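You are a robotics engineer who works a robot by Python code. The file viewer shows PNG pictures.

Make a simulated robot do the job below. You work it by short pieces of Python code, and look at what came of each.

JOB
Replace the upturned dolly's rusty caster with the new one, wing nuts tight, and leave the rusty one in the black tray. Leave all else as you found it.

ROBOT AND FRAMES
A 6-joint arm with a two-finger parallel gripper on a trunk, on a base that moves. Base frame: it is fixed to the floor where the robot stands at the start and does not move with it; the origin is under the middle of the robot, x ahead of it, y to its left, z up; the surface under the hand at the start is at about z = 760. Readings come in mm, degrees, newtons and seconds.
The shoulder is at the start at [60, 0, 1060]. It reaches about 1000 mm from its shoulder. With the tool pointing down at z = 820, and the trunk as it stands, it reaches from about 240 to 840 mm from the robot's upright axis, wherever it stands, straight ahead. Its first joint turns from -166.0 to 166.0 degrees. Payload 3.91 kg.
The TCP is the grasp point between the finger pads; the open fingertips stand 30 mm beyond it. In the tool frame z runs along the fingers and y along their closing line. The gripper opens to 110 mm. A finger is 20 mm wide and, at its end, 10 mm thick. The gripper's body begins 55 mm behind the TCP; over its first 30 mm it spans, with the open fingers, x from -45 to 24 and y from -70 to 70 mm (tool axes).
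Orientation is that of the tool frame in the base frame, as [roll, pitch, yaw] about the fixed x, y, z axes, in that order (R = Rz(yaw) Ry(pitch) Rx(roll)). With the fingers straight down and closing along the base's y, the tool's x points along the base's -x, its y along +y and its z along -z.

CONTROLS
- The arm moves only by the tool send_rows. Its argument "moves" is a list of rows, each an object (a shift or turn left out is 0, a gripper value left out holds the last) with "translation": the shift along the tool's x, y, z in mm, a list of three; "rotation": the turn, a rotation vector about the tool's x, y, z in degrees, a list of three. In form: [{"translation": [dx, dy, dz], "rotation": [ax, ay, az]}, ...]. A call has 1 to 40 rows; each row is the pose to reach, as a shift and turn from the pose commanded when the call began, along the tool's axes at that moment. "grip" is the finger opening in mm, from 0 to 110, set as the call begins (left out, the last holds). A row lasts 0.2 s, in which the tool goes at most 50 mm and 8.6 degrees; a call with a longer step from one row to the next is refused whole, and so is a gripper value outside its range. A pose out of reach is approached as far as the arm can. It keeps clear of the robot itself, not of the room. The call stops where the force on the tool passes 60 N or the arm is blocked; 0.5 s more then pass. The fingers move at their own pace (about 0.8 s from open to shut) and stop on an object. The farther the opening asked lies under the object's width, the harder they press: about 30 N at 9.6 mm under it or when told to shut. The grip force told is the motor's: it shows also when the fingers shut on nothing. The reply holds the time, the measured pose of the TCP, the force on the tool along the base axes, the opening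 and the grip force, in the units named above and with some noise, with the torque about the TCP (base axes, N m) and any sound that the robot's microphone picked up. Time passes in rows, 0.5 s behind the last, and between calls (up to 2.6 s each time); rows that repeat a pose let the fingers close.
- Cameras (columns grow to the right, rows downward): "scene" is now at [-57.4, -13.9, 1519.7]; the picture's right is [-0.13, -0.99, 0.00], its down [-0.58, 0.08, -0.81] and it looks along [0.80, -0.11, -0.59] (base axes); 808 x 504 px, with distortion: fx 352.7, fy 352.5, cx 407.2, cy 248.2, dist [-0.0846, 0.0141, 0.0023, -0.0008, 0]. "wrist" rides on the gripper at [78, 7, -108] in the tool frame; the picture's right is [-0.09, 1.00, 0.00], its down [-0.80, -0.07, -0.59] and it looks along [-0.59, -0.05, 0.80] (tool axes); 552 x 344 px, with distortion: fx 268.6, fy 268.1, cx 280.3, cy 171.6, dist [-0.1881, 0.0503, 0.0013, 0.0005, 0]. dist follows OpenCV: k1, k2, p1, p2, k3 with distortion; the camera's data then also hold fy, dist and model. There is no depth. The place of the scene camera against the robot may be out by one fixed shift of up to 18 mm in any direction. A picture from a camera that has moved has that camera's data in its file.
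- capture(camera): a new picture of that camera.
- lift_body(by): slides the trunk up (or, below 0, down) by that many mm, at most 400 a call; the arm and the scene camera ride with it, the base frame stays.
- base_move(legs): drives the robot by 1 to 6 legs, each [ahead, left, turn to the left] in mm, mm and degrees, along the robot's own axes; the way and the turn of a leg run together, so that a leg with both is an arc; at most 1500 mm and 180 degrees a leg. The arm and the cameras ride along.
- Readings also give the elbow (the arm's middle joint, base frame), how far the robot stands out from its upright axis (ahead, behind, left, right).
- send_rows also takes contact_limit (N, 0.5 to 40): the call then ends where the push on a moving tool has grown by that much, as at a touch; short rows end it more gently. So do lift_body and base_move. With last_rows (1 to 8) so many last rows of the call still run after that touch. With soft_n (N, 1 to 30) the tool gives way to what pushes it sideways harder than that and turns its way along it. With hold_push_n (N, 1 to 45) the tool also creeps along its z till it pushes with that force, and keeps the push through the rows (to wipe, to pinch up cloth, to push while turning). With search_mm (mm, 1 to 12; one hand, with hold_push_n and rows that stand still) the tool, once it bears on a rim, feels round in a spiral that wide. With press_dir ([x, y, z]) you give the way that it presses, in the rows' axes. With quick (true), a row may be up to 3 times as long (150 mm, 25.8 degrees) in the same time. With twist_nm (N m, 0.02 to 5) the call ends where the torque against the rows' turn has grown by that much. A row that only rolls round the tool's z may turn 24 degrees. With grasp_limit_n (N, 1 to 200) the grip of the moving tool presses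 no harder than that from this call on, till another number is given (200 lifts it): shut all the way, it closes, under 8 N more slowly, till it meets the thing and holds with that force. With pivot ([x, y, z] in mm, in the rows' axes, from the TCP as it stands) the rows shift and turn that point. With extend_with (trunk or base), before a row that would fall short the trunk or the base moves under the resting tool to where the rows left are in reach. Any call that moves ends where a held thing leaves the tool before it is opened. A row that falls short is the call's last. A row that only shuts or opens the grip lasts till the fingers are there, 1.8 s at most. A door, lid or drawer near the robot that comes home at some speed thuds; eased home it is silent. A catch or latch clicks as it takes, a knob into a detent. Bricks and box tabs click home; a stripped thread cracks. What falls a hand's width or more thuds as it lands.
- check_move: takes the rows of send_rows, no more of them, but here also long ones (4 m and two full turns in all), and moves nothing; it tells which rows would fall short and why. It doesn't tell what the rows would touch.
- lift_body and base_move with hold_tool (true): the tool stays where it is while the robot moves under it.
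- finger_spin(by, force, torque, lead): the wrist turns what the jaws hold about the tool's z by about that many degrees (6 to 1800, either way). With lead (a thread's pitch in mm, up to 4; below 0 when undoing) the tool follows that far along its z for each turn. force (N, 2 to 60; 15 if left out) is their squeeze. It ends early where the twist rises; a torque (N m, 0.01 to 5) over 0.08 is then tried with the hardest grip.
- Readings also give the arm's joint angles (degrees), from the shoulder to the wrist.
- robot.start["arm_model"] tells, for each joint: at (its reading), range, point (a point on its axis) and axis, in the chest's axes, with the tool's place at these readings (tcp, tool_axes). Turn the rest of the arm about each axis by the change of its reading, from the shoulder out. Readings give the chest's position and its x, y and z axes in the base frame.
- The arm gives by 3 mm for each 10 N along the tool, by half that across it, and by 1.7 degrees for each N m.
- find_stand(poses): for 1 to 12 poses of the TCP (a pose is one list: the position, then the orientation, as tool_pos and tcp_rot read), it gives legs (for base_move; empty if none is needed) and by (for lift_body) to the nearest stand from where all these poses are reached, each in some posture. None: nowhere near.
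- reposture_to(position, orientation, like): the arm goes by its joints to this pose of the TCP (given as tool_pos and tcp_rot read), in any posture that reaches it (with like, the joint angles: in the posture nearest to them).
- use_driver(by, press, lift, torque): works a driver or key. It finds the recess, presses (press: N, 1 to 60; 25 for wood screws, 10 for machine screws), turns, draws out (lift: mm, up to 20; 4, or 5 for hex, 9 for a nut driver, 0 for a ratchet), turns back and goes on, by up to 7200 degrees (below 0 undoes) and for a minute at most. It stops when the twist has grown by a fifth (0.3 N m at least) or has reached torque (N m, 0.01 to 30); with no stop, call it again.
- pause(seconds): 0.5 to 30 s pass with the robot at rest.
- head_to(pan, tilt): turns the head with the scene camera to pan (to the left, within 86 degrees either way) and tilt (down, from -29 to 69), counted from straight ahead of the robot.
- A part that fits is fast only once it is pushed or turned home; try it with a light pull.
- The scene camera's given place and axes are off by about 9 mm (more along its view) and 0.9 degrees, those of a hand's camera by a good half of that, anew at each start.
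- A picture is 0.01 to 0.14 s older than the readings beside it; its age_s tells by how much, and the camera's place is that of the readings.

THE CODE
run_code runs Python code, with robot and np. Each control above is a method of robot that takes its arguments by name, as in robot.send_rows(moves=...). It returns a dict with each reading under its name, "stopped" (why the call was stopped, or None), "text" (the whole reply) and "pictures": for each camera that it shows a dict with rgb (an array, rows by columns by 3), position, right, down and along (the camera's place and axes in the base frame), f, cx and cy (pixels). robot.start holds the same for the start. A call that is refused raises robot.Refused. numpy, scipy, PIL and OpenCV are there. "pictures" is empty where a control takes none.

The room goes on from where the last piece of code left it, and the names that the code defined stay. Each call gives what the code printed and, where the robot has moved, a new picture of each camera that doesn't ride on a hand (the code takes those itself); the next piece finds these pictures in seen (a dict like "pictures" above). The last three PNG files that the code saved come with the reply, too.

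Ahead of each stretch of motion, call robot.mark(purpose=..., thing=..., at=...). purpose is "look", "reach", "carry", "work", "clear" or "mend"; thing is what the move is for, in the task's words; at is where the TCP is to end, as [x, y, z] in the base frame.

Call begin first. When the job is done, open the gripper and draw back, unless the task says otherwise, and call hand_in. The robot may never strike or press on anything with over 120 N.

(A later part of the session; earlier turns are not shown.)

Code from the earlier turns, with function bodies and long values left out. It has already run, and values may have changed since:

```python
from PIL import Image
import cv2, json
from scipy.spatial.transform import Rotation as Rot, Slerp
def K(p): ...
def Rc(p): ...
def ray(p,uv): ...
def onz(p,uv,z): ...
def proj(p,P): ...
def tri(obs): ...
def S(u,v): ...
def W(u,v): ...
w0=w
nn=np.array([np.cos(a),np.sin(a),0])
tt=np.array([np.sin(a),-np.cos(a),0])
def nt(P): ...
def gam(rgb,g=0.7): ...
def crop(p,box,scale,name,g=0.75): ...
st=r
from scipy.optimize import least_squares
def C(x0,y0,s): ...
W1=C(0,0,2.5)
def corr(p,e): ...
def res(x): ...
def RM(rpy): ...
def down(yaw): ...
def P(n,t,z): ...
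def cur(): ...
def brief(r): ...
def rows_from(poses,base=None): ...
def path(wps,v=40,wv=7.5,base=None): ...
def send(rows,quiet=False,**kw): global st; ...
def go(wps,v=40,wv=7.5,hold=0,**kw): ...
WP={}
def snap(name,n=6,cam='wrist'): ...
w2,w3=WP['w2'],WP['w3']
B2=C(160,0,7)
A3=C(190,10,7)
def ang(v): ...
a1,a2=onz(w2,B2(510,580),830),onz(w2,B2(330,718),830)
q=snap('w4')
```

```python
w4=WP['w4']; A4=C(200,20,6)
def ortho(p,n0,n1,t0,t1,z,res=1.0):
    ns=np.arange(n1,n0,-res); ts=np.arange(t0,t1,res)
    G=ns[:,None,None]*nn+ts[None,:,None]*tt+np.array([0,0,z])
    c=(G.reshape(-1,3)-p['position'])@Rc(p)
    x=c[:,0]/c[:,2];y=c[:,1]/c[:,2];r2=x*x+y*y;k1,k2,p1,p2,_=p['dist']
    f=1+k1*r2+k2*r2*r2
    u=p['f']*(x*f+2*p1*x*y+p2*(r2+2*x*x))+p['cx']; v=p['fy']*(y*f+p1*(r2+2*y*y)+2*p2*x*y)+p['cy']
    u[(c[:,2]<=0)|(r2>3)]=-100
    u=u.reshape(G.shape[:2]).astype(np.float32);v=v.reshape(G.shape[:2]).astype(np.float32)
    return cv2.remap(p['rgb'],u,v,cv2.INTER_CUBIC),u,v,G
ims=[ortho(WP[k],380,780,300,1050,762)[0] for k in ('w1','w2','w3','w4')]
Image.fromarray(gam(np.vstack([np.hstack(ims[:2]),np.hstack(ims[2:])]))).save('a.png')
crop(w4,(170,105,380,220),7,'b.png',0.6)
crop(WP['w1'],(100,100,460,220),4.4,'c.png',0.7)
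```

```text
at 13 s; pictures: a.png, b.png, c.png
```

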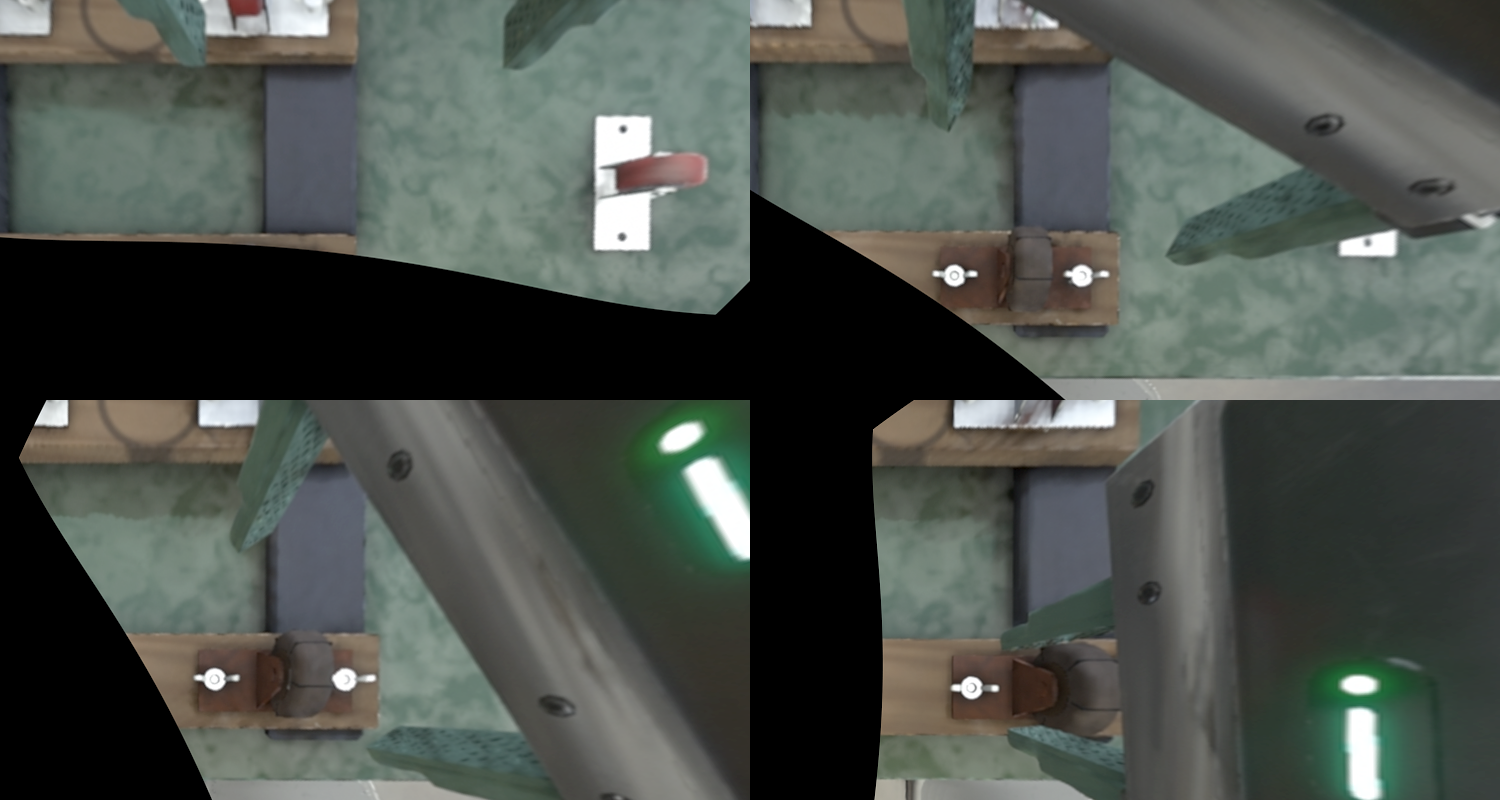

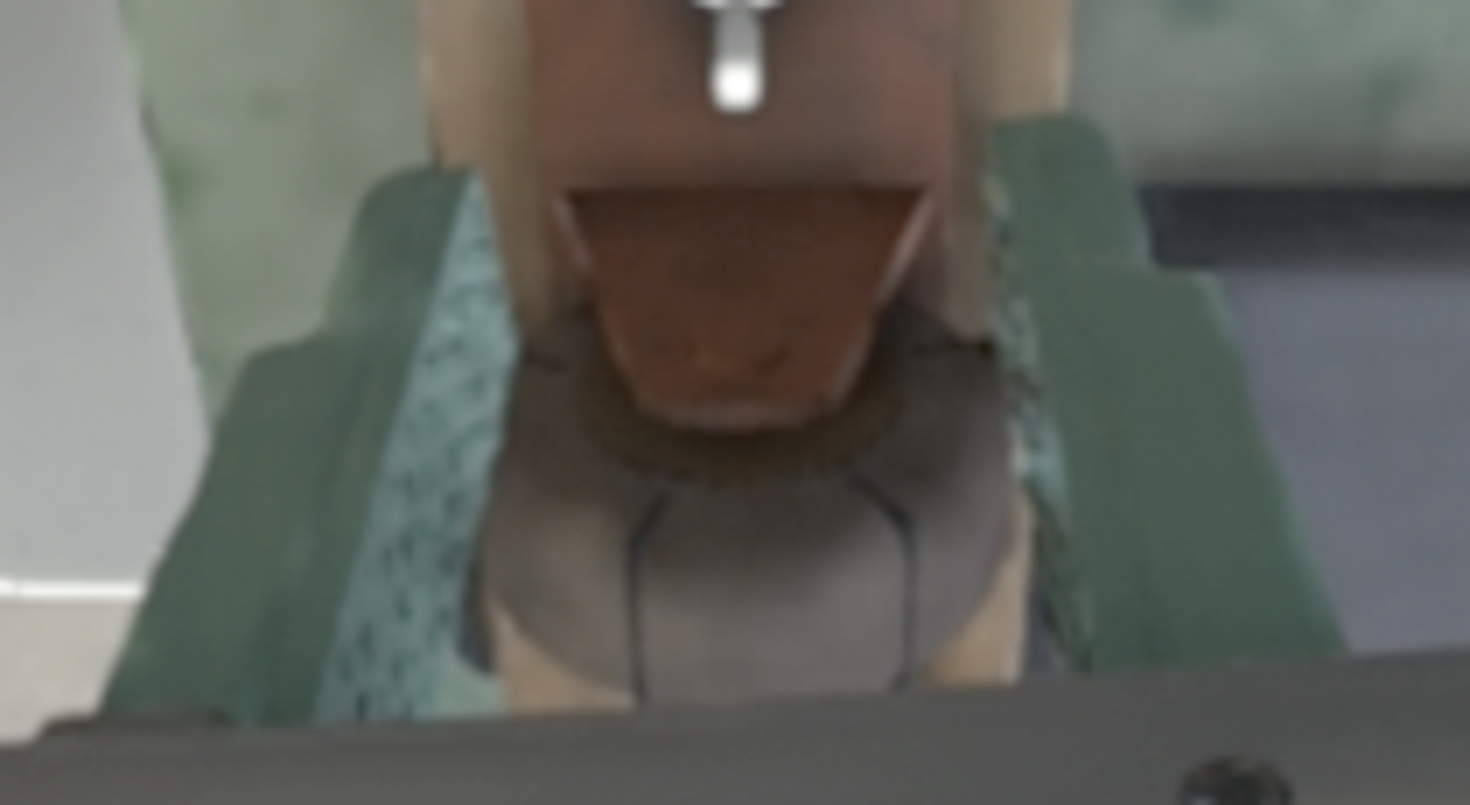

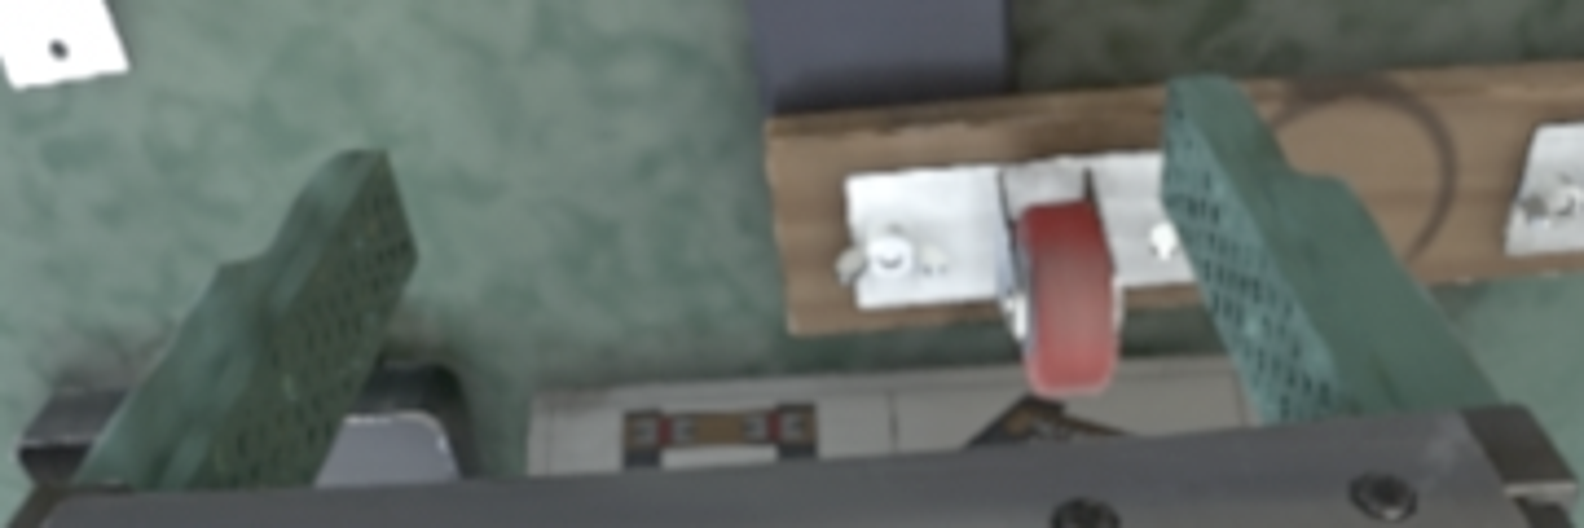

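```python
def greenmask(p):
    im=p['rgb'].astype(float); m=((im[...,1]>im[...,0]*1.06)&(im[...,1]>im[...,2]*1.02)).astype(np.uint8)
    m[190:]=0
    return m
MT=[];MR=[]
for q in (w0,WP['w1'],w2,w3,w4):
    s_=q.get('st',robot.start); R=RM(s_['tcp_rot']); MT.append(R.inv().apply(q['position']-s_['tool_pos'])); MR.append(R.inv()*Rot.from_matrix(Rc(q)))
print(MT[-1],np.mean(MT,0)); mt=np.array([78,7.2,-108.4]); mr=Rot.concatenate(MR).mean(); print(mr.as_matrix().T.round(4).tolist())
def toolcam(e=np.zeros(6)):
    q=dict(w0); q['position']=mt; q['right'],q['down'],q['along']=mr.as_matrix().T; return corr(q,e)
def fingermask(op):
    m=np.zeros((344,552),np.uint8)
    for sg in (-1,1):
        pts=[[x,sg*(op/2+y),z] for x in(-14,14) for y,z in((-4,34),(15,34),(-4,-50),(28,-50),(24,15))]
        cv2.fillConvexPoly(m,cv2.convexHull(proj(toolcam(),pts).astype(np.int32)),1)
    return m
def tracks(keys,z=762,box=(380,780,300,1050),h=16,step=20,sr=7):
    O={}
    for k in keys:
        p=WP[k]; im,u,v,G=ortho(p,*box,z)
        m=greenmask(p)*(1-fingermask(p['st']['opening']))
        mo=cv2.remap(m,u,v,cv2.INTER_NEAREST)
        g=im.astype(np.float32).mean(2); mf=mo.astype(np.float32)
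        g=cv2.GaussianBlur(g,(0,0),1)-cv2.GaussianBlur(g*mf,(0,0),7)/(cv2.GaussianBlur(mf,(0,0),7)+1e-3)
        O[k]=(g,mo)
    T=[]
    for i in range(h+sr,G.shape[0]-h-sr-1,step):
        for j in range(h+sr,G.shape[1]-h-sr-1,step):
            ks=[k for k in keys if O[k][1][i-h-3:i+h+4,j-h-3:j+h+4].mean()>0.995]
            if len(ks)<2: continue
            k0=ks[len(ks)//2]; tp=O[k0][0][i-h:i+h+1,j-h:j+h+1]; tr={k0:proj(WP[k0],G[i,j])[0]}
            for k in ks:
                if k==k0: continue
                c=cv2.matchTemplate(O[k][0][i-h-sr:i+h+sr+1,j-h-sr:j+h+sr+1],tp,cv2.TM_CCOEFF_NORMED)
                a,b=np.unravel_index(c.argmax(),c.shape)
                if c.max()<0.75 or min(a,b)==0 or max(a,b)==2*sr: continue
                da=0.5*(c[a-1,b]-c[a+1,b])/(c[a-1,b]-2*c[a,b]+c[a+1,b]); db=0.5*(c[a,b-1]-c[a,b+1])/(c[a,b-1]-2*c[a,b]+c[a,b+1])
                tr[k]=proj(WP[k],G[i,j]-nn*(a+da-sr)+tt*(b+db-sr))[0]
            if len(tr)>1: T.append(tr)
    return T
TR=tracks(['w1','w2','w3','w4']); from collections import Counter; print(Counter(tuple(sorted(t)) for t in TR))
F4=C(170,105,7);F1=C(100,100,4.4)
fing=[(F4(476,170),43.8,-1,1),(F4(988,123),43.8,1,1),(F1(385,149),110,-1,1),(F1(1168,78),110,1,1),(F1(419,262),110,-1,-1),(F1(1160,200),110,1,-1)]
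for uv,op,sg,xs in fing: print(np.array(uv),proj(toolcam(),[10*xs,sg*op/2,30])[0], onz(toolcam(),uv,30))
wobs={'A':{'w2':B2(1021,201),'w3':A3(680,295),'w4':A4(452,451)},
'B':{'w2':B2(431,622),'w3':A3(351,919)},
'pnl':{'w3':A3(541,110),'w4':A4(257,351)},'pfl':{'w3':A3(892,292),'w4':A4(649,347)},
'nh2':{'w1':W1(219,120),'w2':W1(299,498)},
'fkn':{'w3':A3(400,447),'w4':A4(298,674)},'fkf':{'w3':A3(703,592),'w4':A4(618,672)},
}
def bundle(TR,wobs,keys,sp=0.4,sa=0.1):
    def unpack(x):
        e=x[:6]; return e,x[6],x[7],{k:corr(WP[k],e+x[8+6*i:14+6*i]) for i,k in enumerate(keys)}
    nrm={}
    def rayq(Q,k,uv):
        key=(k,tuple(uv))
        if key not in nrm: nrm[key]=Rc(WP[k]).T@ray(WP[k],uv)[1]
        return Q[k]['position'],Q[k]['R']@nrm[key]
    def f(x,ret=False):
        e,zt,hw,Q=unpack(x)
        for k in Q: Q[k]['R']=Rc(Q[k])
        out=[e/[3,3,5,.4,.4,.4],[(hw-9)/1.5],(x[8:].reshape(-1,6)/[sp,sp,sp,sa,sa,sa]).ravel()]
        for tr in TR:
            pts=[]
            for k,uv in tr.items():
                o,d=rayq(Q,k,uv); pts.append((o+d*(zt-o[2])/d[2])[:2])
            pts=np.array(pts); out.append(((pts-pts.mean(0))/0.35).ravel())
        XX={}
        for n,ob in wobs.items():
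            A=np.zeros((3,3));b=np.zeros(3);rs=[]
            for k,uv in ob.items():
                o,d=rayq(Q,k,uv);M=np.eye(3)-np.outer(d,d);A+=M;b+=M@o;rs.append((o,M))
            xx=np.linalg.solve(A,b);XX[n]=(xx,[round(float(np.linalg.norm(M@(xx-o))),2) for o,M in rs])
            for o,M in rs: out.append(M@(xx-o)/0.3)
        tc=toolcam(e)
        for uv,op,sg,xs in fing: out.append((proj(tc,[hw*xs,sg*op/2,30])[0]-uv)/1.0)
        if ret: return XX,Q
        return np.concatenate(out)
    s=least_squares(f,np.r_[np.zeros(6),762,9,np.zeros(6*len(keys))],loss='soft_l1',f_scale=2,diff_step=None)
    cov=np.linalg.inv(s.jac.T@s.jac); print('e',s.x[:8],'sd',np.sqrt(np.diag(cov))[:8],'rms',np.sqrt(np.mean(s.fun**2)),'fing',s.fun[-2*len(fing):]); print(s.x[8:].reshape(-1,6))
    XX,Q=f(s.x,True)
    for n,(xx,e_) in XX.items(): print(n,xx,nt(xx),e_)
    return s.x[:6],XX,Q
ew,XX,Q=bundle(TR,wobs,['w1','w2','w3','w4'])
```

```text
[  77.49    6.43 -107.32] [  77.78    6.96 -108.4 ]
[[-0.0878, 0.9961, -0.0003], [-0.8013, -0.0708, -0.5941], [-0.5918, -0.0519, 0.8044]]
Counter({('w1', 'w2'): 20, ('w1', 'w2', 'w3'): 10, ('w2', 'w3', 'w4'): 8, ('w3', 'w4'): 5, ('w1', 'w3', 'w4'): 1, ('w2', 'w4'): 1, ('w1', 'w2', 'w4'): 1})
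[237.57 128.86] [240.25 127.09] [  9.02 -23.65  30.  ]
[310.71 122.14] [316.56 120.99] [ 9.54 18.56 30.  ]
[187.11 133.48] [185.87 132.38] [  9.19 -54.44  30.  ]
[365.07 117.34] [373.78 117.44] [10.37 49.83 30.  ]
[194.84 159.16] [194.59 160.11] [ -9.31 -54.64  30.  ]
[363.25 145.07] [370.5  147.07] [-8.22 50.28 30.  ]
e [  4.25   1.86  -7.64   0.28  -0.53  -0.18 755.61   9.53] sd [0.75 0.59 0.91 0.17 0.23 0.22 1.93 0.35] rms 0.9971565592986354 fing [ 0.41 -0.76 -0.36  0.19 -0.53 -0.45  0.15  1.53 -0.33 -0.88 -0.41  0.96]
[[-0.14 -0.3  -0.15  0.17  0.03  0.05]
 [ 0.22  0.18 -0.15 -0.1  -0.1   0.01]
 [ 0.36 -0.24  0.27  0.06  0.06 -0.15]
 [-0.11  0.29 -0.   -0.07  0.03  0.  ]]
A [ 623.42 -328.82  813.92] [495.69 501.07 813.92] [0.15, 0.15, 0.08]
B [ 655.35 -433.38  815.87] [494.7  610.39 815.87] [0.18, 0.18]
pnl [ 593.71 -326.2   801.76] [468.14 489.63 801.76] [0.14, 0.14]
pfl [ 645.36 -308.83  805.51] [522.62 488.6  805.51] [0.71, 0.71]
nh2 [ 792.25 -725.64  757.44] [537.37 930.29 757.44] [0.36, 0.36]
fkn [ 611.39 -373.99  804.24] [470.63 540.53 804.24] [0.42, 0.42]
fkf [ 657.92 -357.7   807.71] [519.91 538.99 807.71] [0.03, 0.03]
at 13 s; pictures: none, as the robot has not moved
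```

```python
def toolfromcam(q):
    R=Rot.from_matrix(Rc(q))*mr.inv(); return q['position']-R.apply(mt),R
tg=[None,(P(520,550,985),down(167.5)),(P(503,530,960),down(140)),(P(495.5,504.5,912),down(112))]
ks=['w1','w2','w3','w4']
for i,k in enumerate(ks):
    s_=WP[k]['st']; m=(np.array(s_['tool_pos']),RM(s_['tcp_rot']))
    if i==0: c=m
    else:
        dp=pm[1].inv().apply(tg[i][0]-pm[0]); dR=pm[1].inv()*tg[i][1]; c=(c[0]+c[1].apply(dp),c[1]*dR)
    pm=m; tc=toolfromcam(WP[k])
    print(k,'cmd',c[0],c[1].as_euler('xyz',True),'meas',m[0],s_['tcp_rot'],'cam',tc[0],tc[1].as_euler('xyz',True))
am=robot.start['arm_model']
def fk(s_):
    p=np.array(am['tcp']);R=np.array(am['tool_axes']).T
    for j in range(6,-1,-1):
        ax=np.array(am['axis'][j]);
        if not ax.any(): continue
        Rj=Rot.from_rotvec(ax/np.linalg.norm(ax)*np.radians(s_['joint angles'][j]-am['at'][j])).as_matrix(); o=np.array(am['point'][j])
        p=o+Rj@(p-o);R=Rj@R
    A=np.array(s_['chest axes']).T
    return A@p+s_['chest position'],Rot.from_matrix(A@R).as_euler('xyz',True)
for k in ks: print(fk(WP[k]['st']),WP[k]['st']['chest position'],WP[k]['st']['robot x, y, heading'])
_=bundle(TR,wobs,ks,sp=0.02,sa=0.01)
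_=bundle(TR,wobs,ks,sp=0.9,sa=0.2)
def onx(p,uv,x):
    o,d=ray(p,uv); return o+d*(x-o[0])/d[0]
for uv in [(1105,125),(1155,262),(1215,275),(1350,655),(360,195),(325,335),(245,360),(105,705)]: print(onx(toolcam(ew),F4(*uv),9.5))
```

```text
w1 cmd [ 758.1 -420.3 1048.3] [-179.9   -0.2 -163.6] meas [ 758.1 -420.3 1048.3] [-179.9, -0.2, -163.6] cam [ 759.13 -421.66 1049.02] [-179.81   -0.08 -163.66]
w2 cmd [ 661.32 -368.18  985.  ] [180.    0.  167.5] meas [ 662.3 -369.3  985.1] [179.8, 0.0, 167.3] cam [ 660.97 -369.28  984.81] [179.77  -0.05 167.41]
w3 cmd [ 638.04 -353.26  959.87] [-179.82    0.09  140.2 ] meas [ 637.6 -354.6  960.9] [-179.7, 0.3, 140.2] cam [ 638.36 -354.83  960.82] [-179.74    0.36  140.24]
w4 cmd [ 624.65 -330.62  911.08] [179.99  -0.24 112.  ] meas [ 626.4 -331.6  913.3] [179.6, -0.4, 111.7] cam [ 625.85 -332.28  912.16] [179.57  -0.43 111.66]
(array([ 757.61, -421.63, 1049.11]), array([ 180.  ,    0.01, -163.71])) [351.1, -719.1, 1060.3] [353.0, -720.4, 16.4]
(array([ 661.24, -369.01,  986.55]), array([179.69,   0.03, 167.33])) [350.8, -718.8, 1060.3] [352.9, -720.3, 16.4]
(array([ 637.83, -354.45,  960.46]), array([-179.85,    0.23,  140.23])) [350.7, -718.6, 1060.3] [353.0, -720.3, 16.4]
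(array([ 624.92, -333.16,  912.53]), array([179.57,  -0.41, 111.69])) [350.7, -718.5, 1060.3] [353.0, -720.3, 16.4]
e [  3.3    1.88  -8.3    0.27  -0.27  -0.46 752.52   9.58] sd [0.57 0.54 0.81 0.12 0.16 0.15 1.32 0.38] rms 1.4665746919660647 fing [ 1.12 -0.96  0.15  0.44  0.19 -0.96  0.36  2.12  0.19 -1.27 -0.42  1.53]
[[ 0.   -0.   -0.    0.01  0.01  0.  ]
 [-0.01  0.01  0.01 -0.11 -0.03  0.  ]
 [ 0.01 -0.01 -0.01  0.12  0.02 -0.01]
 [-0.    0.    0.   -0.01 -0.    0.  ]]
A [ 623.08 -329.11  811.63] [495.28 501.24 811.63] [0.25, 0.32, 0.12]
B [ 655.27 -433.5   816.05] [494.59 610.48 816.05] [0.07, 0.07]
pnl [ 592.96 -326.79  798.59] [467.24 489.97 798.59] [0.12, 0.12]
pfl [ 645.4  -308.98  801.87] [522.62 488.75 801.87] [0.73, 0.73]
nh2 [ 796.91 -728.71  753.7 ] [540.9  934.62 753.7 ] [0.35, 0.35]
fkn [ 611.17 -375.27  800.89] [470.04 541.69 800.89] [0.35, 0.35]
fkf [ 658.45 -358.63  804.02] [520.13 540.03 804.02] [0.1, 0.1]
e [  4.92   2.09  -7.18   0.35  -0.79  -0.02 757.79   9.49] sd [0.94 0.71 0.94 0.22 0.3  0.23 2.83 0.33] rms 0.9501653538962569 fing [ 0.32 -0.7  -0.32 -0.02 -0.59 -0.2   0.39  1.11 -0.29 -0.72 -0.03  0.55]
[[-0.17 -0.75 -0.27  0.3   0.08  0.1 ]
 [ 0.95  0.37 -0.39 -0.05 -0.22 -0.03]
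 [ 0.64 -0.26  0.69  0.02  0.02 -0.21]
 [-0.42  0.84  0.12 -0.15  0.07 -0.04]]
A [ 623.15 -328.88  816.7 ] [495.41 501.04 816.7 ] [0.06, 0.08, 0.06]
B [ 654.73 -433.31  816.64] [494.13 610.14 816.64] [0.28, 0.28]
pnl [ 593.85 -326.09  805.13] [468.31 489.57 805.13] [0.16, 0.16]
pfl [ 644.85 -309.2   808.61] [522.03 488.8  808.61] [0.67, 0.67]
nh2 [ 788.18 -723.49  760.95] [534.14 927.02 760.95] [0.26, 0.26]
fkn [ 611.1  -373.34  807.4 ] [470.55 539.82 807.4 ] [0.44, 0.44]
fkf [ 657.07 -357.47  810.69] [519.17 538.51 810.69] [0.01, 0.01]
[ 9.5  31.89 28.38]
[ 9.5  32.4   5.03]
[ 9.5  36.43  2.6 ]
[  9.5   36.5  -38.97]
[  9.5  -31.82  26.29]
[  9.5  -30.03   3.38]
[  9.5  -35.72   0.71]
[  9.5  -35.32 -36.9 ]
at 13 s; pictures: none, as the robot has not moved
```

```python
ew=np.array([4.4,1.9,-7.5,0.3,-0.6,-0.15])
def meas(cam=True):
    ps=[np.array(st['tool_pos']),fk(st)[0]]; Rs=[RM(st['tcp_rot']),RM(fk(st)[1])]
    if cam:
        p,R=toolfromcam(robot.capture(camera='wrist')['pictures']['wrist']); ps.append(p);Rs.append(R)
    return np.mean(ps,0),Rot.concatenate(Rs).mean()
cur=meas
def wcam(q):
    "wrist picture with the fused tool pose and the calibrated mount"
    s_=q['st']; p1,R1=toolfromcam(q); f_=fk(s_)
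    p=np.mean([p1,s_['tool_pos'],f_[0]],0); R=Rot.concatenate([R1,RM(s_['tcp_rot']),RM(f_[1])]).mean()
    tc=toolcam(ew); o=dict(q); o['position']=p+R.apply(tc['position'])
    for k in ('right','down','along'): o[k]=R.apply(tc[k])
    o['tool']=(p,R); return o
A=np.array([623.3,-328.9,815.]); B=np.array([655.2,-433.5,815.])
go([([A[0],A[1],863],down(107.5))],grip=28,v=25)
q=snap('w5'); crop(q,(0,0,552,344),2.5,'a.png'); crop(q,(215,70,335,190),9,'b.png',0.9)
print(meas()[0],proj(wcam(q),A))
```

```text
t 13.7 pos [624.0, -330.6, 861.7] nt [495.71 502.94] rot [-179.7, 0.3, 107.7] F [-0.1, -0.2, 0.3] T [0.01, 0.02, -0.02] open 27.4 gf 0.0 j [-52.5, 45.6, 0.0, 101.5, 0.1, 33.2, 141.0] STOP None
   > joints allow a turn about the tool's z of: [30.0, -310.0]
[ 622.68 -330.59  862.01] [[277.85 124.25]]
at 14 s; pictures: scene, a.png, b.png
```

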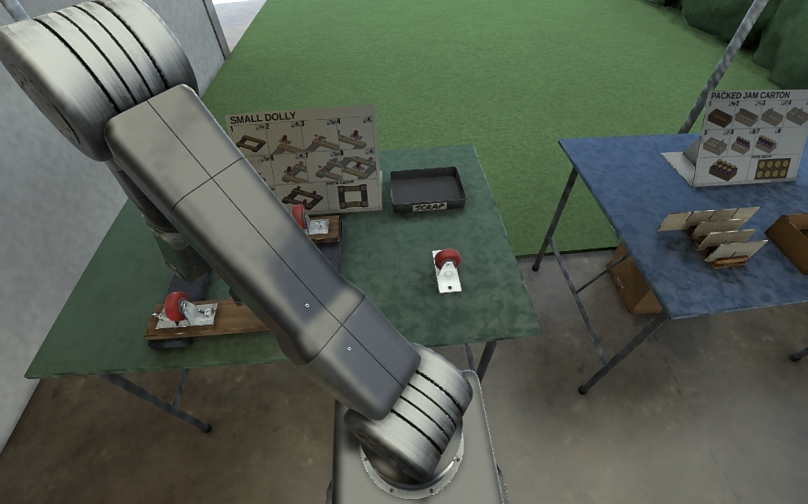

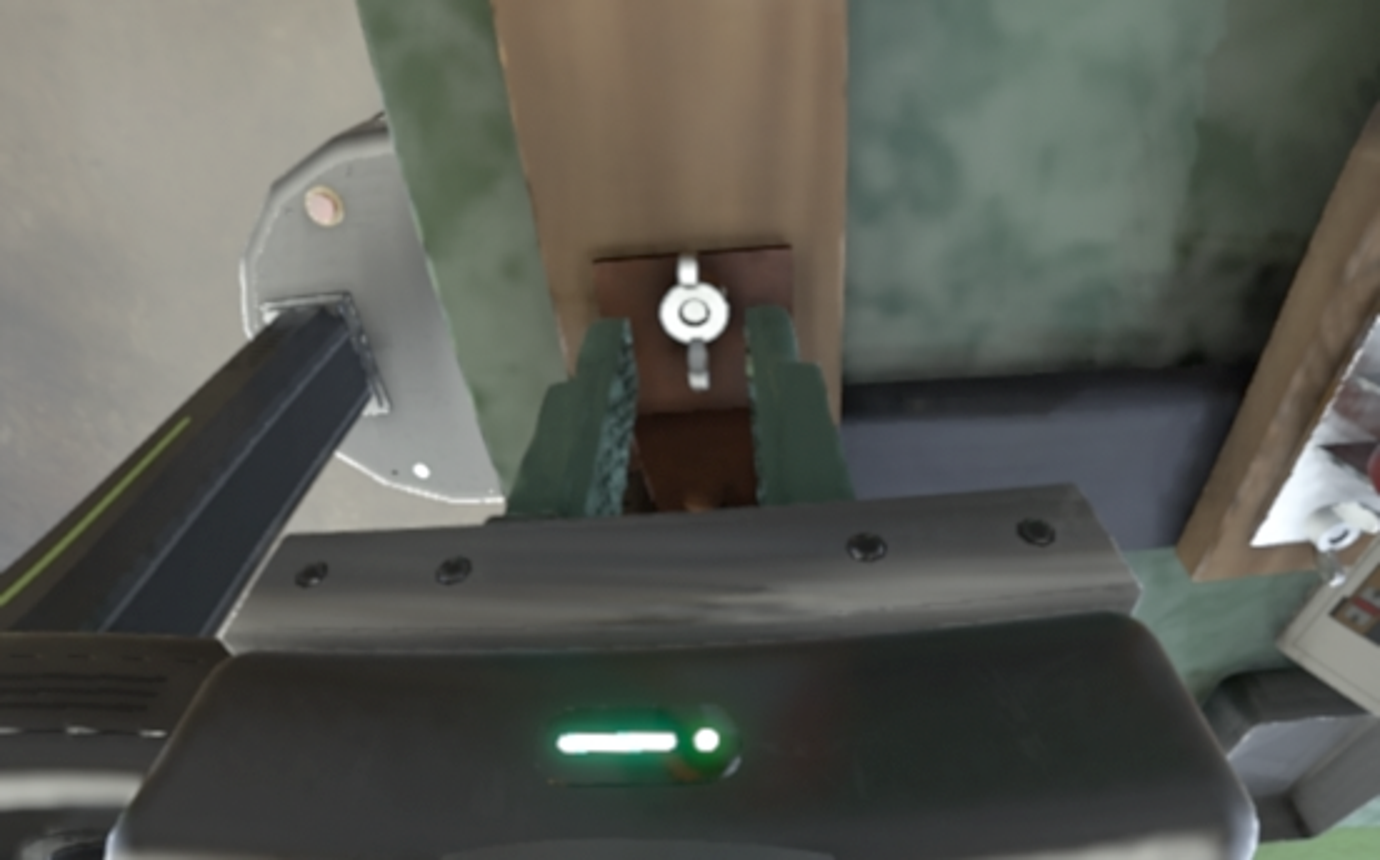

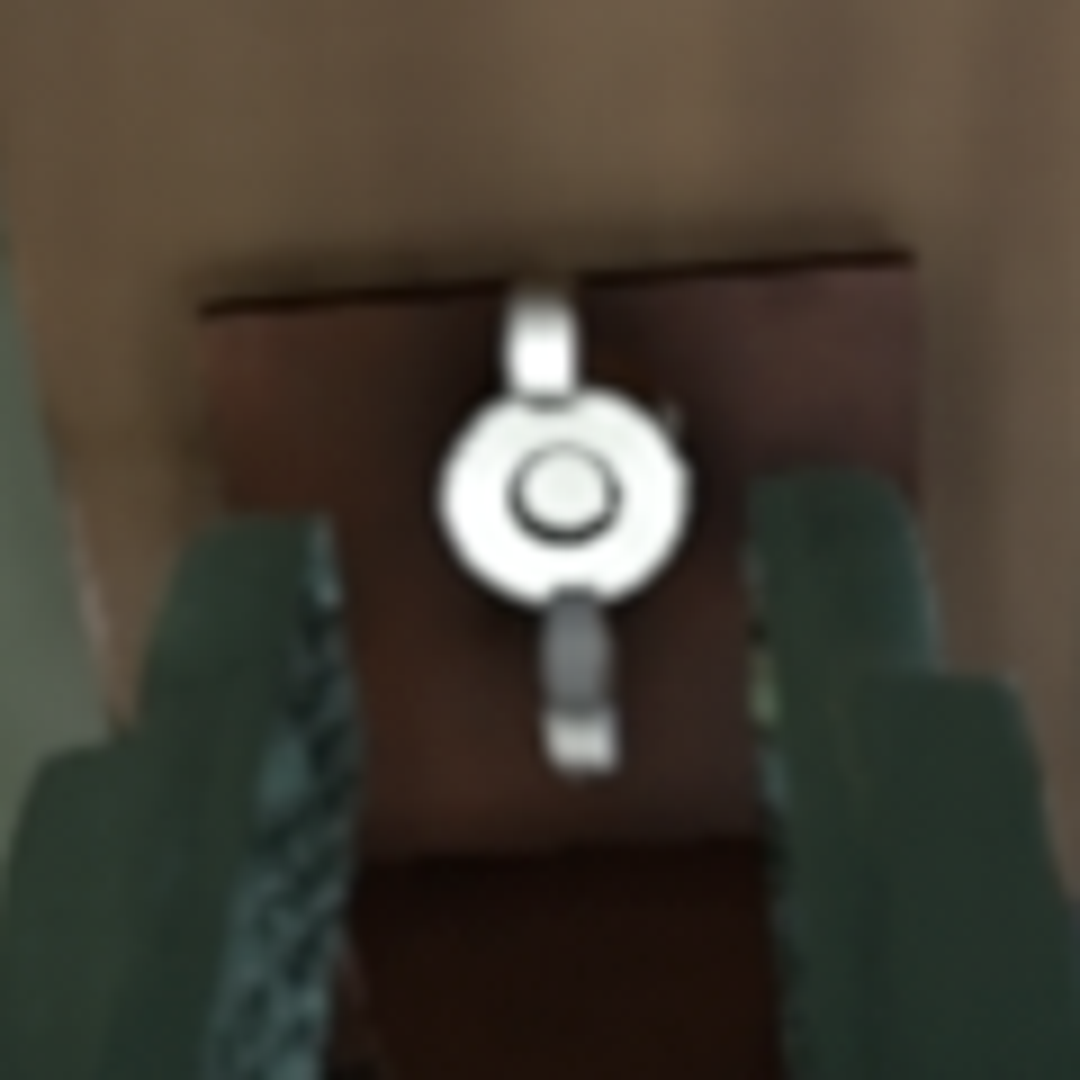

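```python
A5=C(215,70,9)
print(tri([(wcam(WP[k]),uv) for k,uv in list(wobs['A'].items())+[('w5',A5(565,490))]]))
print('wing tip far',nt(tri([(wcam(w2),B2(918,282)),(wcam(w3),A3(618,428)),(wcam(w4),A4(452,592)),(wcam(WP['w5']),A5(582,752))])[0]))
print('plate',[nt(tri([(wcam(WP[k]),uv) for k,uv in list(wobs[n].items())+[('w5',A5(*u))]])[0]) for n,u in (('pnl',(197,320)),('pfl',(917,266)))])
def line(p0,p1,R,step):
    N=int(np.ceil(np.linalg.norm(np.array(p1)-p0)/step)); return [(np.array(p0)+(np.array(p1)-p0)*(i+1)/N,R) for i in range(N)]
R=down(107.5); p0,_=meas()
ps=line(p0,[A[0],A[1],841],R,5)+line([A[0],A[1],841],[A[0],A[1],828],R,1)
send(rows_from(ps),contact_limit=4)
print(meas()[0])
q=snap('w6'); crop(q,(215,90,335,210),9,'b.png',0.9)
```

```text
(array([ 623.04, -328.56,  815.08]), [0.64, 0.58, 0.46, 0.21])
wing tip far [495.28 518.56 823.32]
plate [array([467.77, 489.22, 803.33]), array([522.34, 488.66, 805.46])]
t 16.1 pos [623.6, -326.6, 838.7] nt [496.53 499.  ] rot [179.9, -0.1, 107.7] F [-0.7, -0.3, -0.4] T [-0.02, 0.03, 0.03] open 27.4 gf 0.1 j [-52.7, 48.7, 0.0, 101.5, -0.1, 29.5, 141.4] STOP stopped in row 10: the force on the tool changed by as much as was asked; the commanded pose now lies on the row's line, as far along as the tool got
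   > joints allow a turn about the tool's z of: [30.0, -310.0]
   > stopped in row 10: the force on the tool changed by as much as was asked; the commanded pose now lies on the row's line, as far along as the tool got
[ 622.56 -327.44  839.33]
at 16 s; pictures: scene, b.png
```

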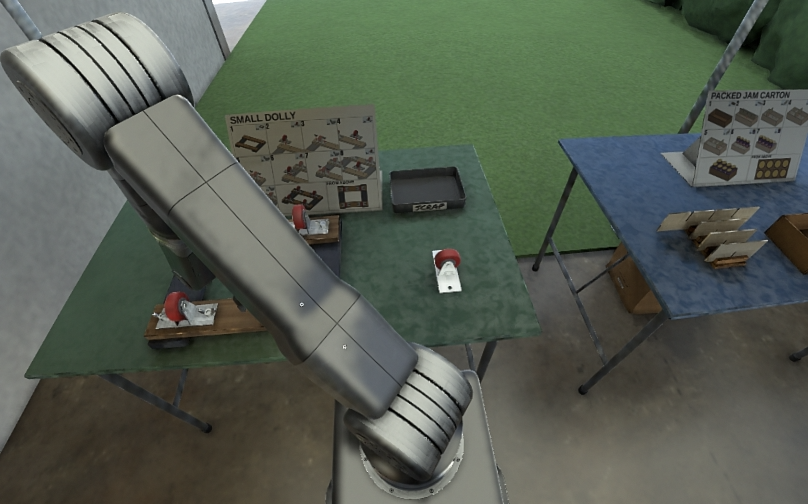

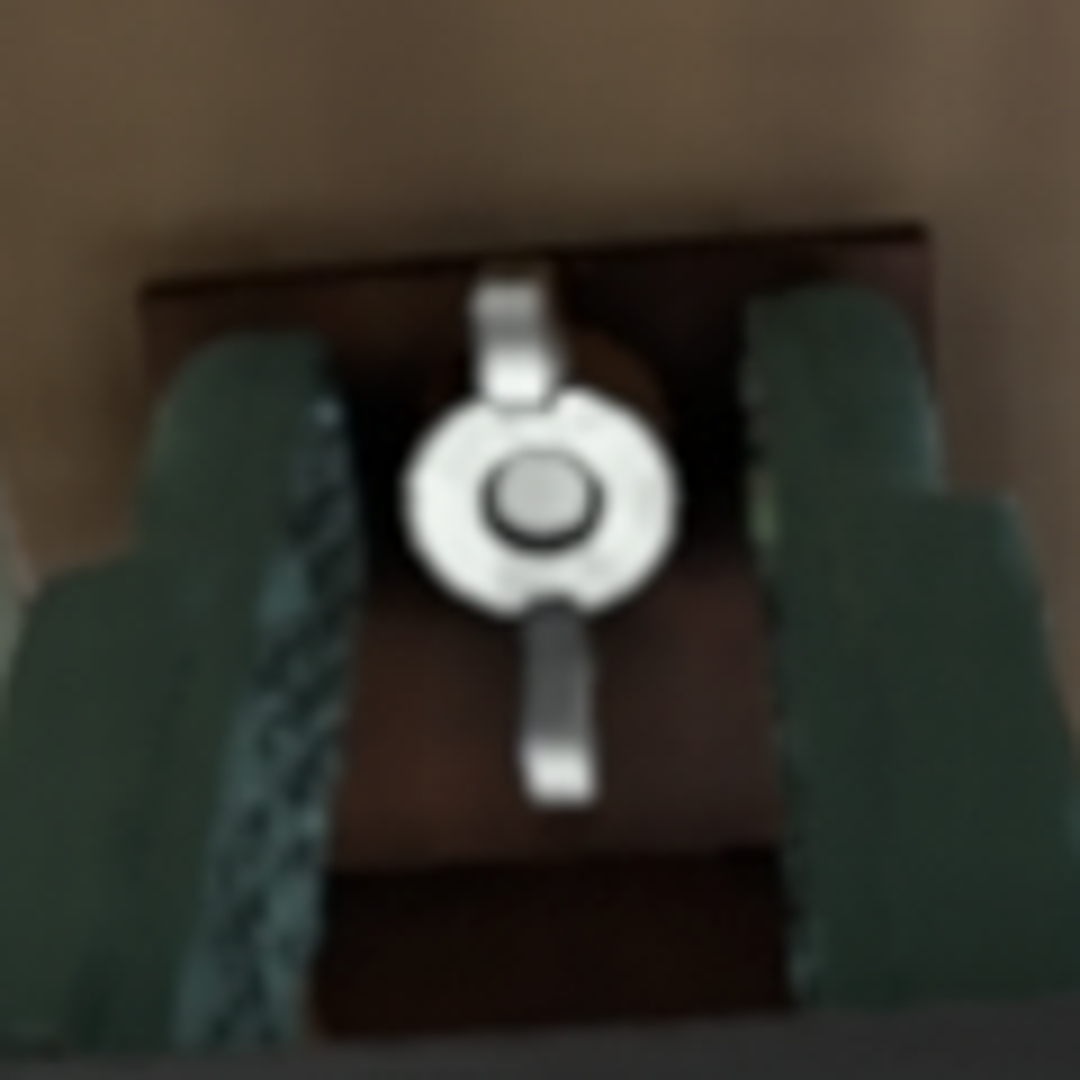

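```python
A6=C(215,90,9)
wobs['A'].update({'w5':A5(565,494),'w6':A6(543,499)})
wobs['pnl'].update({'w5':A5(197,320),'w6':A6(137,299)})
wobs['pfl'].update({'w5':A5(917,266),'w6':A6(930,240)})
wobs['pfl'].pop('w3')
ks=['w1','w2','w3','w4','w5','w6']
RAW={k:WP[k] for k in ks}
ew_keep=ew.copy(); ew=np.zeros(6)
FU={k:wcam(RAW[k]) for k in ks}; ew=ew_keep
WP.update(FU)
TR=tracks(ks); print(len(TR))
e1,XX,Q=bundle(TR,wobs,ks,sp=0.6,sa=0.12)
WP.update(RAW)
for e_ in (ew,e1):
    tc=toolcam(e_)
    for z in (20,22,24): print(z,onz(tc,A6(543,499),z),np.linalg.norm(onz(tc,A6(404,505),z)-onz(tc,A6(679,490),z)))
    for z in (31,34): print(z,onz(tc,A6(137,299),z),onz(tc,A6(930,240),z))
```

```text
59
e [  3.97   1.93  -7.8    0.3   -0.45  -0.12 757.75   9.56] sd [0.73 0.56 0.89 0.15 0.23 0.21 1.57 0.34] rms 0.8381542328308589 fing [ 0.49 -0.72 -0.34  0.18 -0.45 -0.37  0.08  1.49 -0.24 -0.75 -0.48  0.96]
[[-0.46 -0.56 -0.03  0.11 -0.01  0.11]
 [ 0.63 -0.17 -0.29  0.02 -0.16 -0.04]
 [ 0.46 -0.21  0.31 -0.01  0.06 -0.18]
 [-0.22  0.51 -0.04  0.    0.01 -0.04]
 [ 0.   -0.17 -0.13 -0.    0.05  0.03]
 [ 0.25  0.36 -0.   -0.05  0.07  0.01]]
A [ 622.96 -328.2   816.23] [495.44 500.34 816.23] [0.11, 0.2, 0.1, 0.08, 0.07]
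B [ 654.95 -432.66  816.54] [494.53 609.58 816.54] [0.2, 0.2]
pnl [ 593.41 -325.6   804.  ] [468.04 488.97 804.  ] [0.15, 0.1, 0.09, 0.09]
pfl [ 646.13 -309.79  802.94] [523.07 489.74 802.94] [0.16, 0.04, 0.12]
nh2 [ 789.76 -721.83  760.25] [536.15 925.91 760.25] [0.33, 0.33]
fkn [ 611.   -372.95  806.62] [470.57 539.41 806.62] [0.38, 0.38]
fkf [ 657.18 -356.83  809.94] [519.46 537.94 809.94] [0.08, 0.08]
20 [ 1.49  0.05 20.  ] 17.91520567529996
22 [ 0.33 -0.12 22.  ] 18.179514056029515
24 [-0.84 -0.3  24.  ] 18.44382243675907
31 [ 13.13 -26.5   31.  ] [12.71 26.52 31.  ]
34 [ 11.75 -27.29  34.  ] [11.32 26.82 34.  ]
20 [ 1.51  0.03 20.  ] 17.943944643484738
22 [ 0.34 -0.14 22.  ] 18.208174789063985
24 [-0.82 -0.3  24.  ] 18.47240493464324
31 [ 13.17 -26.54  31.  ] [12.75 26.56 31.  ]
34 [ 11.79 -27.31  34.  ] [11.36 26.87 34.  ]
at 16 s; pictures: none, as the robot has not moved
```

```python
ew=e1.copy()
send([{'translation':[0,0,z]} for z in (1.5,3,3,3,3)])
print(meas()[0])
q=snap('w7'); crop(q,(215,90,335,210),9,'b.png',0.6)
```

```text
t 17.2 pos [623.8, -326.3, 838.4] nt [496.81 498.78] rot [180.0, -0.2, 107.8] F [-0.3, -1.6, 7.6] T [-0.12, 0.14, 0.03] open 27.8 gf 0.8 j [-52.6, 48.8, 0.0, 101.2, 0.1, 29.9, 141.1] STOP None
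   > mean force: [-0.55, -1.01, 7.43]
   > joints allow a turn about the tool's z of: [30.0, -310.0]
[ 622.89 -327.09  839.12]
at 17 s; pictures: scene, b.png
```

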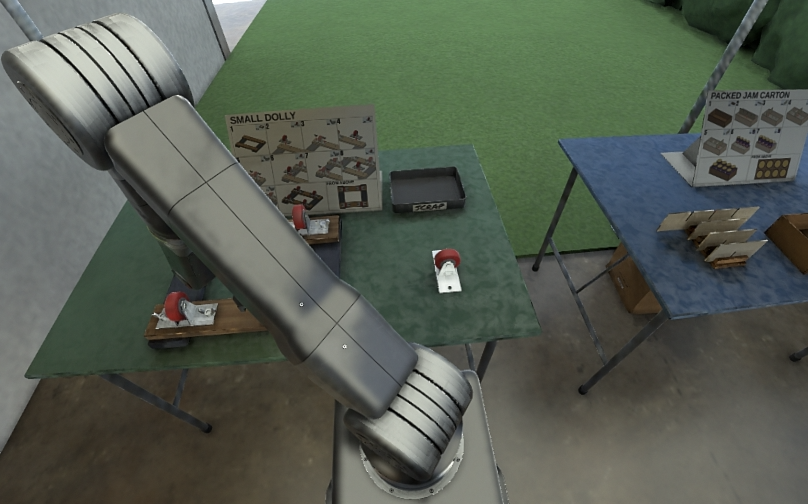

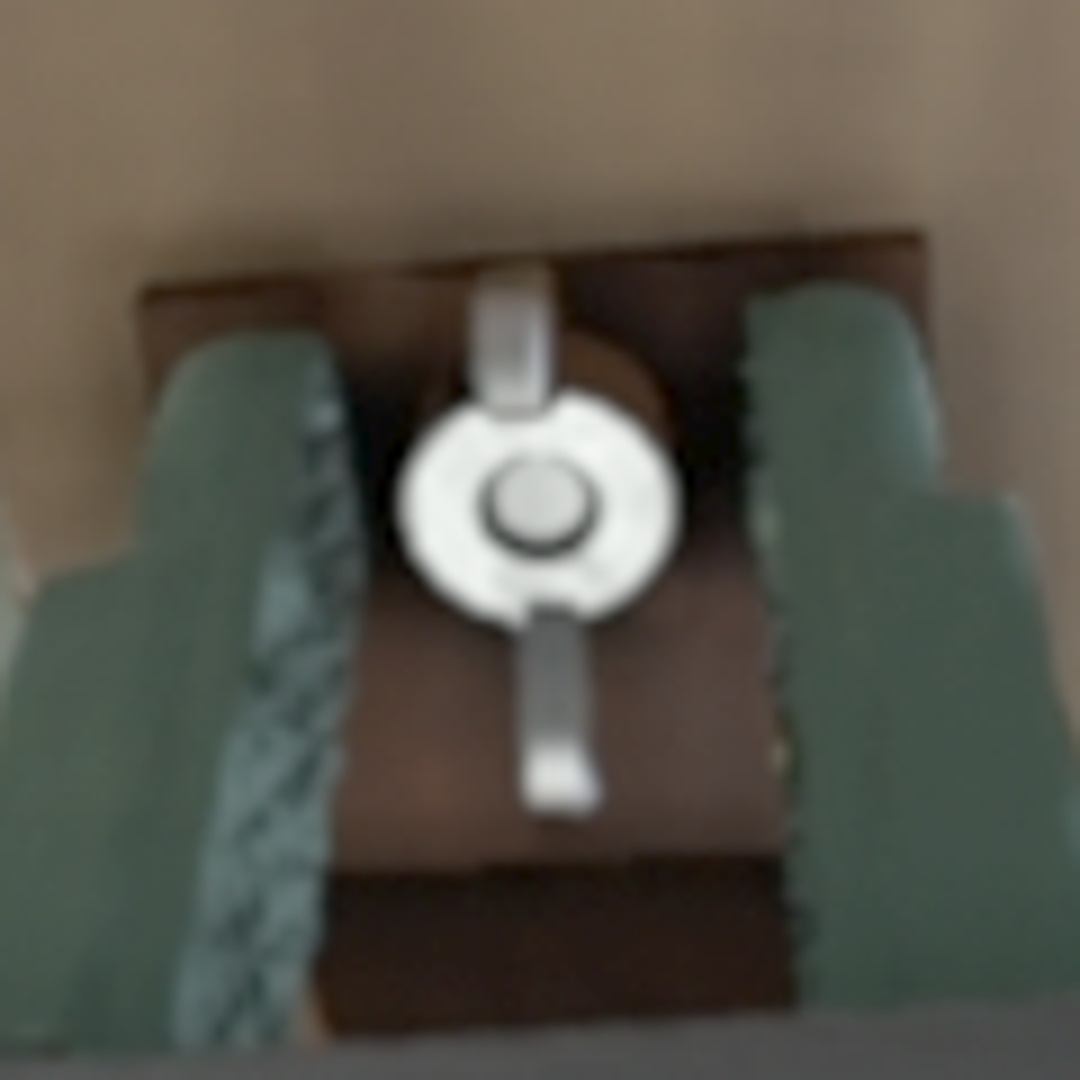

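```python
p,R=meas(); CMD=[np.array([p[0],p[1],836.5]),R]; NK=[2]
def cur(): return CMD[0].copy(),CMD[1]
def yawof(R): return R.as_euler('xyz',True)[2]
def blend(g=None,z=True):
    p,R=meas()
    if g is None: NK[0]+=1; g=max(1/NK[0],0.2)
    d=p-CMD[0]
    if not z: d[2]=0
    CMD[0]=CMD[0]+g*d; CMD[1]=Rot.from_rotvec(g*(R*CMD[1].inv()).as_rotvec())*CMD[1]
def run(ps,free=False,quiet=False,**kw):
    r=send(rows_from(ps,cur()),quiet=quiet,**kw)
    if r['stopped'] is None and not any(k in kw for k in('soft_n','hold_push_n')):
        CMD[0]=np.array(ps[-1][0],float);CMD[1]=ps[-1][1]
        if free: blend()
    else:
        p,R=meas(); CMD[0]=p;CMD[1]=R;NK[0]=1
    return r
def go(wps,v=40,wv=7.5,hold=0,free=True,**kw):
    ps=path(wps,v,wv,cur()); ps+=[ps[-1]]*hold
    return run(ps,free=free,**kw)
def at(c,z,yaw): return (np.array([c[0],c[1],z],float),down(yaw))
A=np.array([623.0,-328.2,816.2]); ZP=839.0
run([at(A,ZP+2,107.5)]*5,grip=0)
robot.mark(purpose='work',thing='inner wing nut of the rusty caster (undo)',at=[A[0],A[1],ZP+2])
run([at(A,ZP+2+0.1*i/4,107.5+a_) for i,a_ in enumerate((4,10,18,28,40))])
q=snap('w8'); crop(q,(215,90,335,210),9,'b.png',0.7)
```

```text
t 18.3 pos [623.7, -328.4, 839.6] nt [496.08 500.75] rot [-179.9, 0.1, 107.1] F [-2.4, 1.1, 0.5] T [0.01, 0.03, 0.0] open 15.0 gf 30.0 j [-52.5, 48.6, 0.0, 101.3, 0.2, 30.1, 141.5] STOP None
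   > mean force: [-1.44, 0.02, -0.3]
   > joints allow a turn about the tool's z of: [30.0, -310.0]
t 19.7 pos [624.0, -328.4, 839.8] nt [496.37 500.84] rot [-179.9, 0.0, 147.2] F [2.0, 1.5, 0.9] T [0.02, -0.01, -0.02] open 15.1 gf 30.2 j [-52.6, 48.6, 0.0, 101.3, -0.2, 30.1, 101.8] STOP None
   > joints allow a turn about the tool's z of: [70.0, -270.0]
at 20 s; pictures: scene, b.png
```

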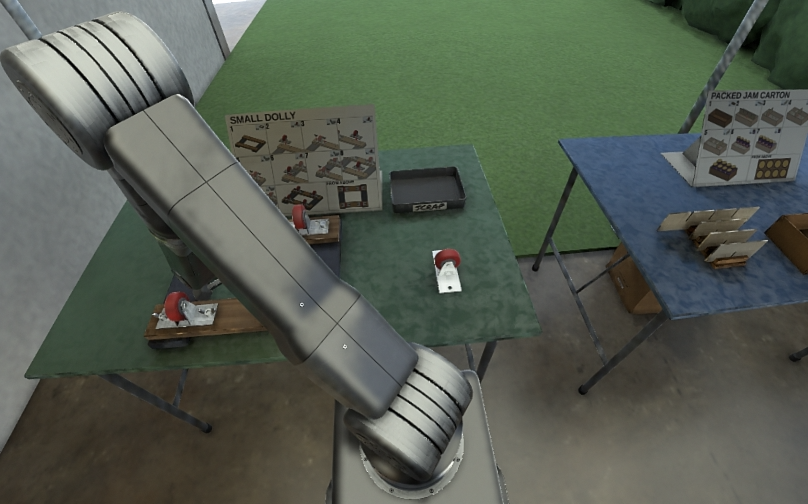

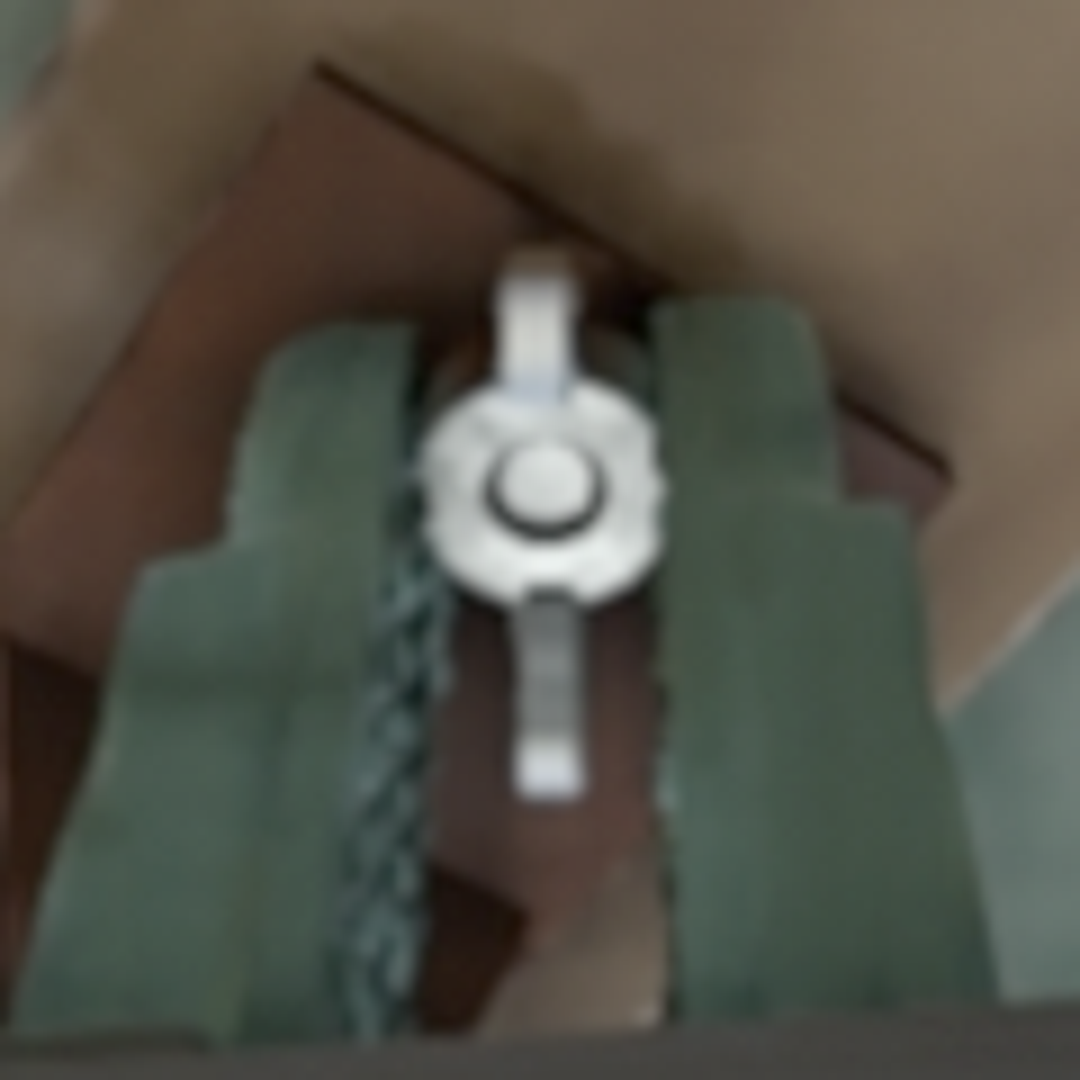

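```python
def turn(c,z0,z1,y0,y1,step=22.5):
    N=int(np.ceil(abs(y1-y0)/step-1e-6))
    return [at(c,z0+(z1-z0)*(i+1)/N,y0+(y1-y0)*(i+1)/N) for i in range(N)]
run(turn(A,ZP+2.1,ZP+2.7,147.5,290,21)+[at(A,ZP+2.7,290)]*2)
q=snap('w9'); crop(q,(215,90,335,210),9,'b.png',0.7);crop(q,(0,0,552,344),2.5,'a.png'); print(meas()[0])
```

```text
t 21.5 pos [622.5, -326.5, 840.6] nt [495.51 498.58] rot [179.9, 0.3, -70.1] F [-1.9, 3.6, -0.3] T [0.11, 0.02, -0.05] open 15.1 gf 29.6 j [-52.5, 48.4, 0.0, 101.3, 0.5, 30.0, -41.5] STOP None
   > mean force: [-3.45, 3.7, -0.05]
   > joints allow a turn about the tool's z of: [210.0, -130.0]
[ 622.58 -326.75  840.89]
at 22 s; pictures: scene, b.png, a.png
```

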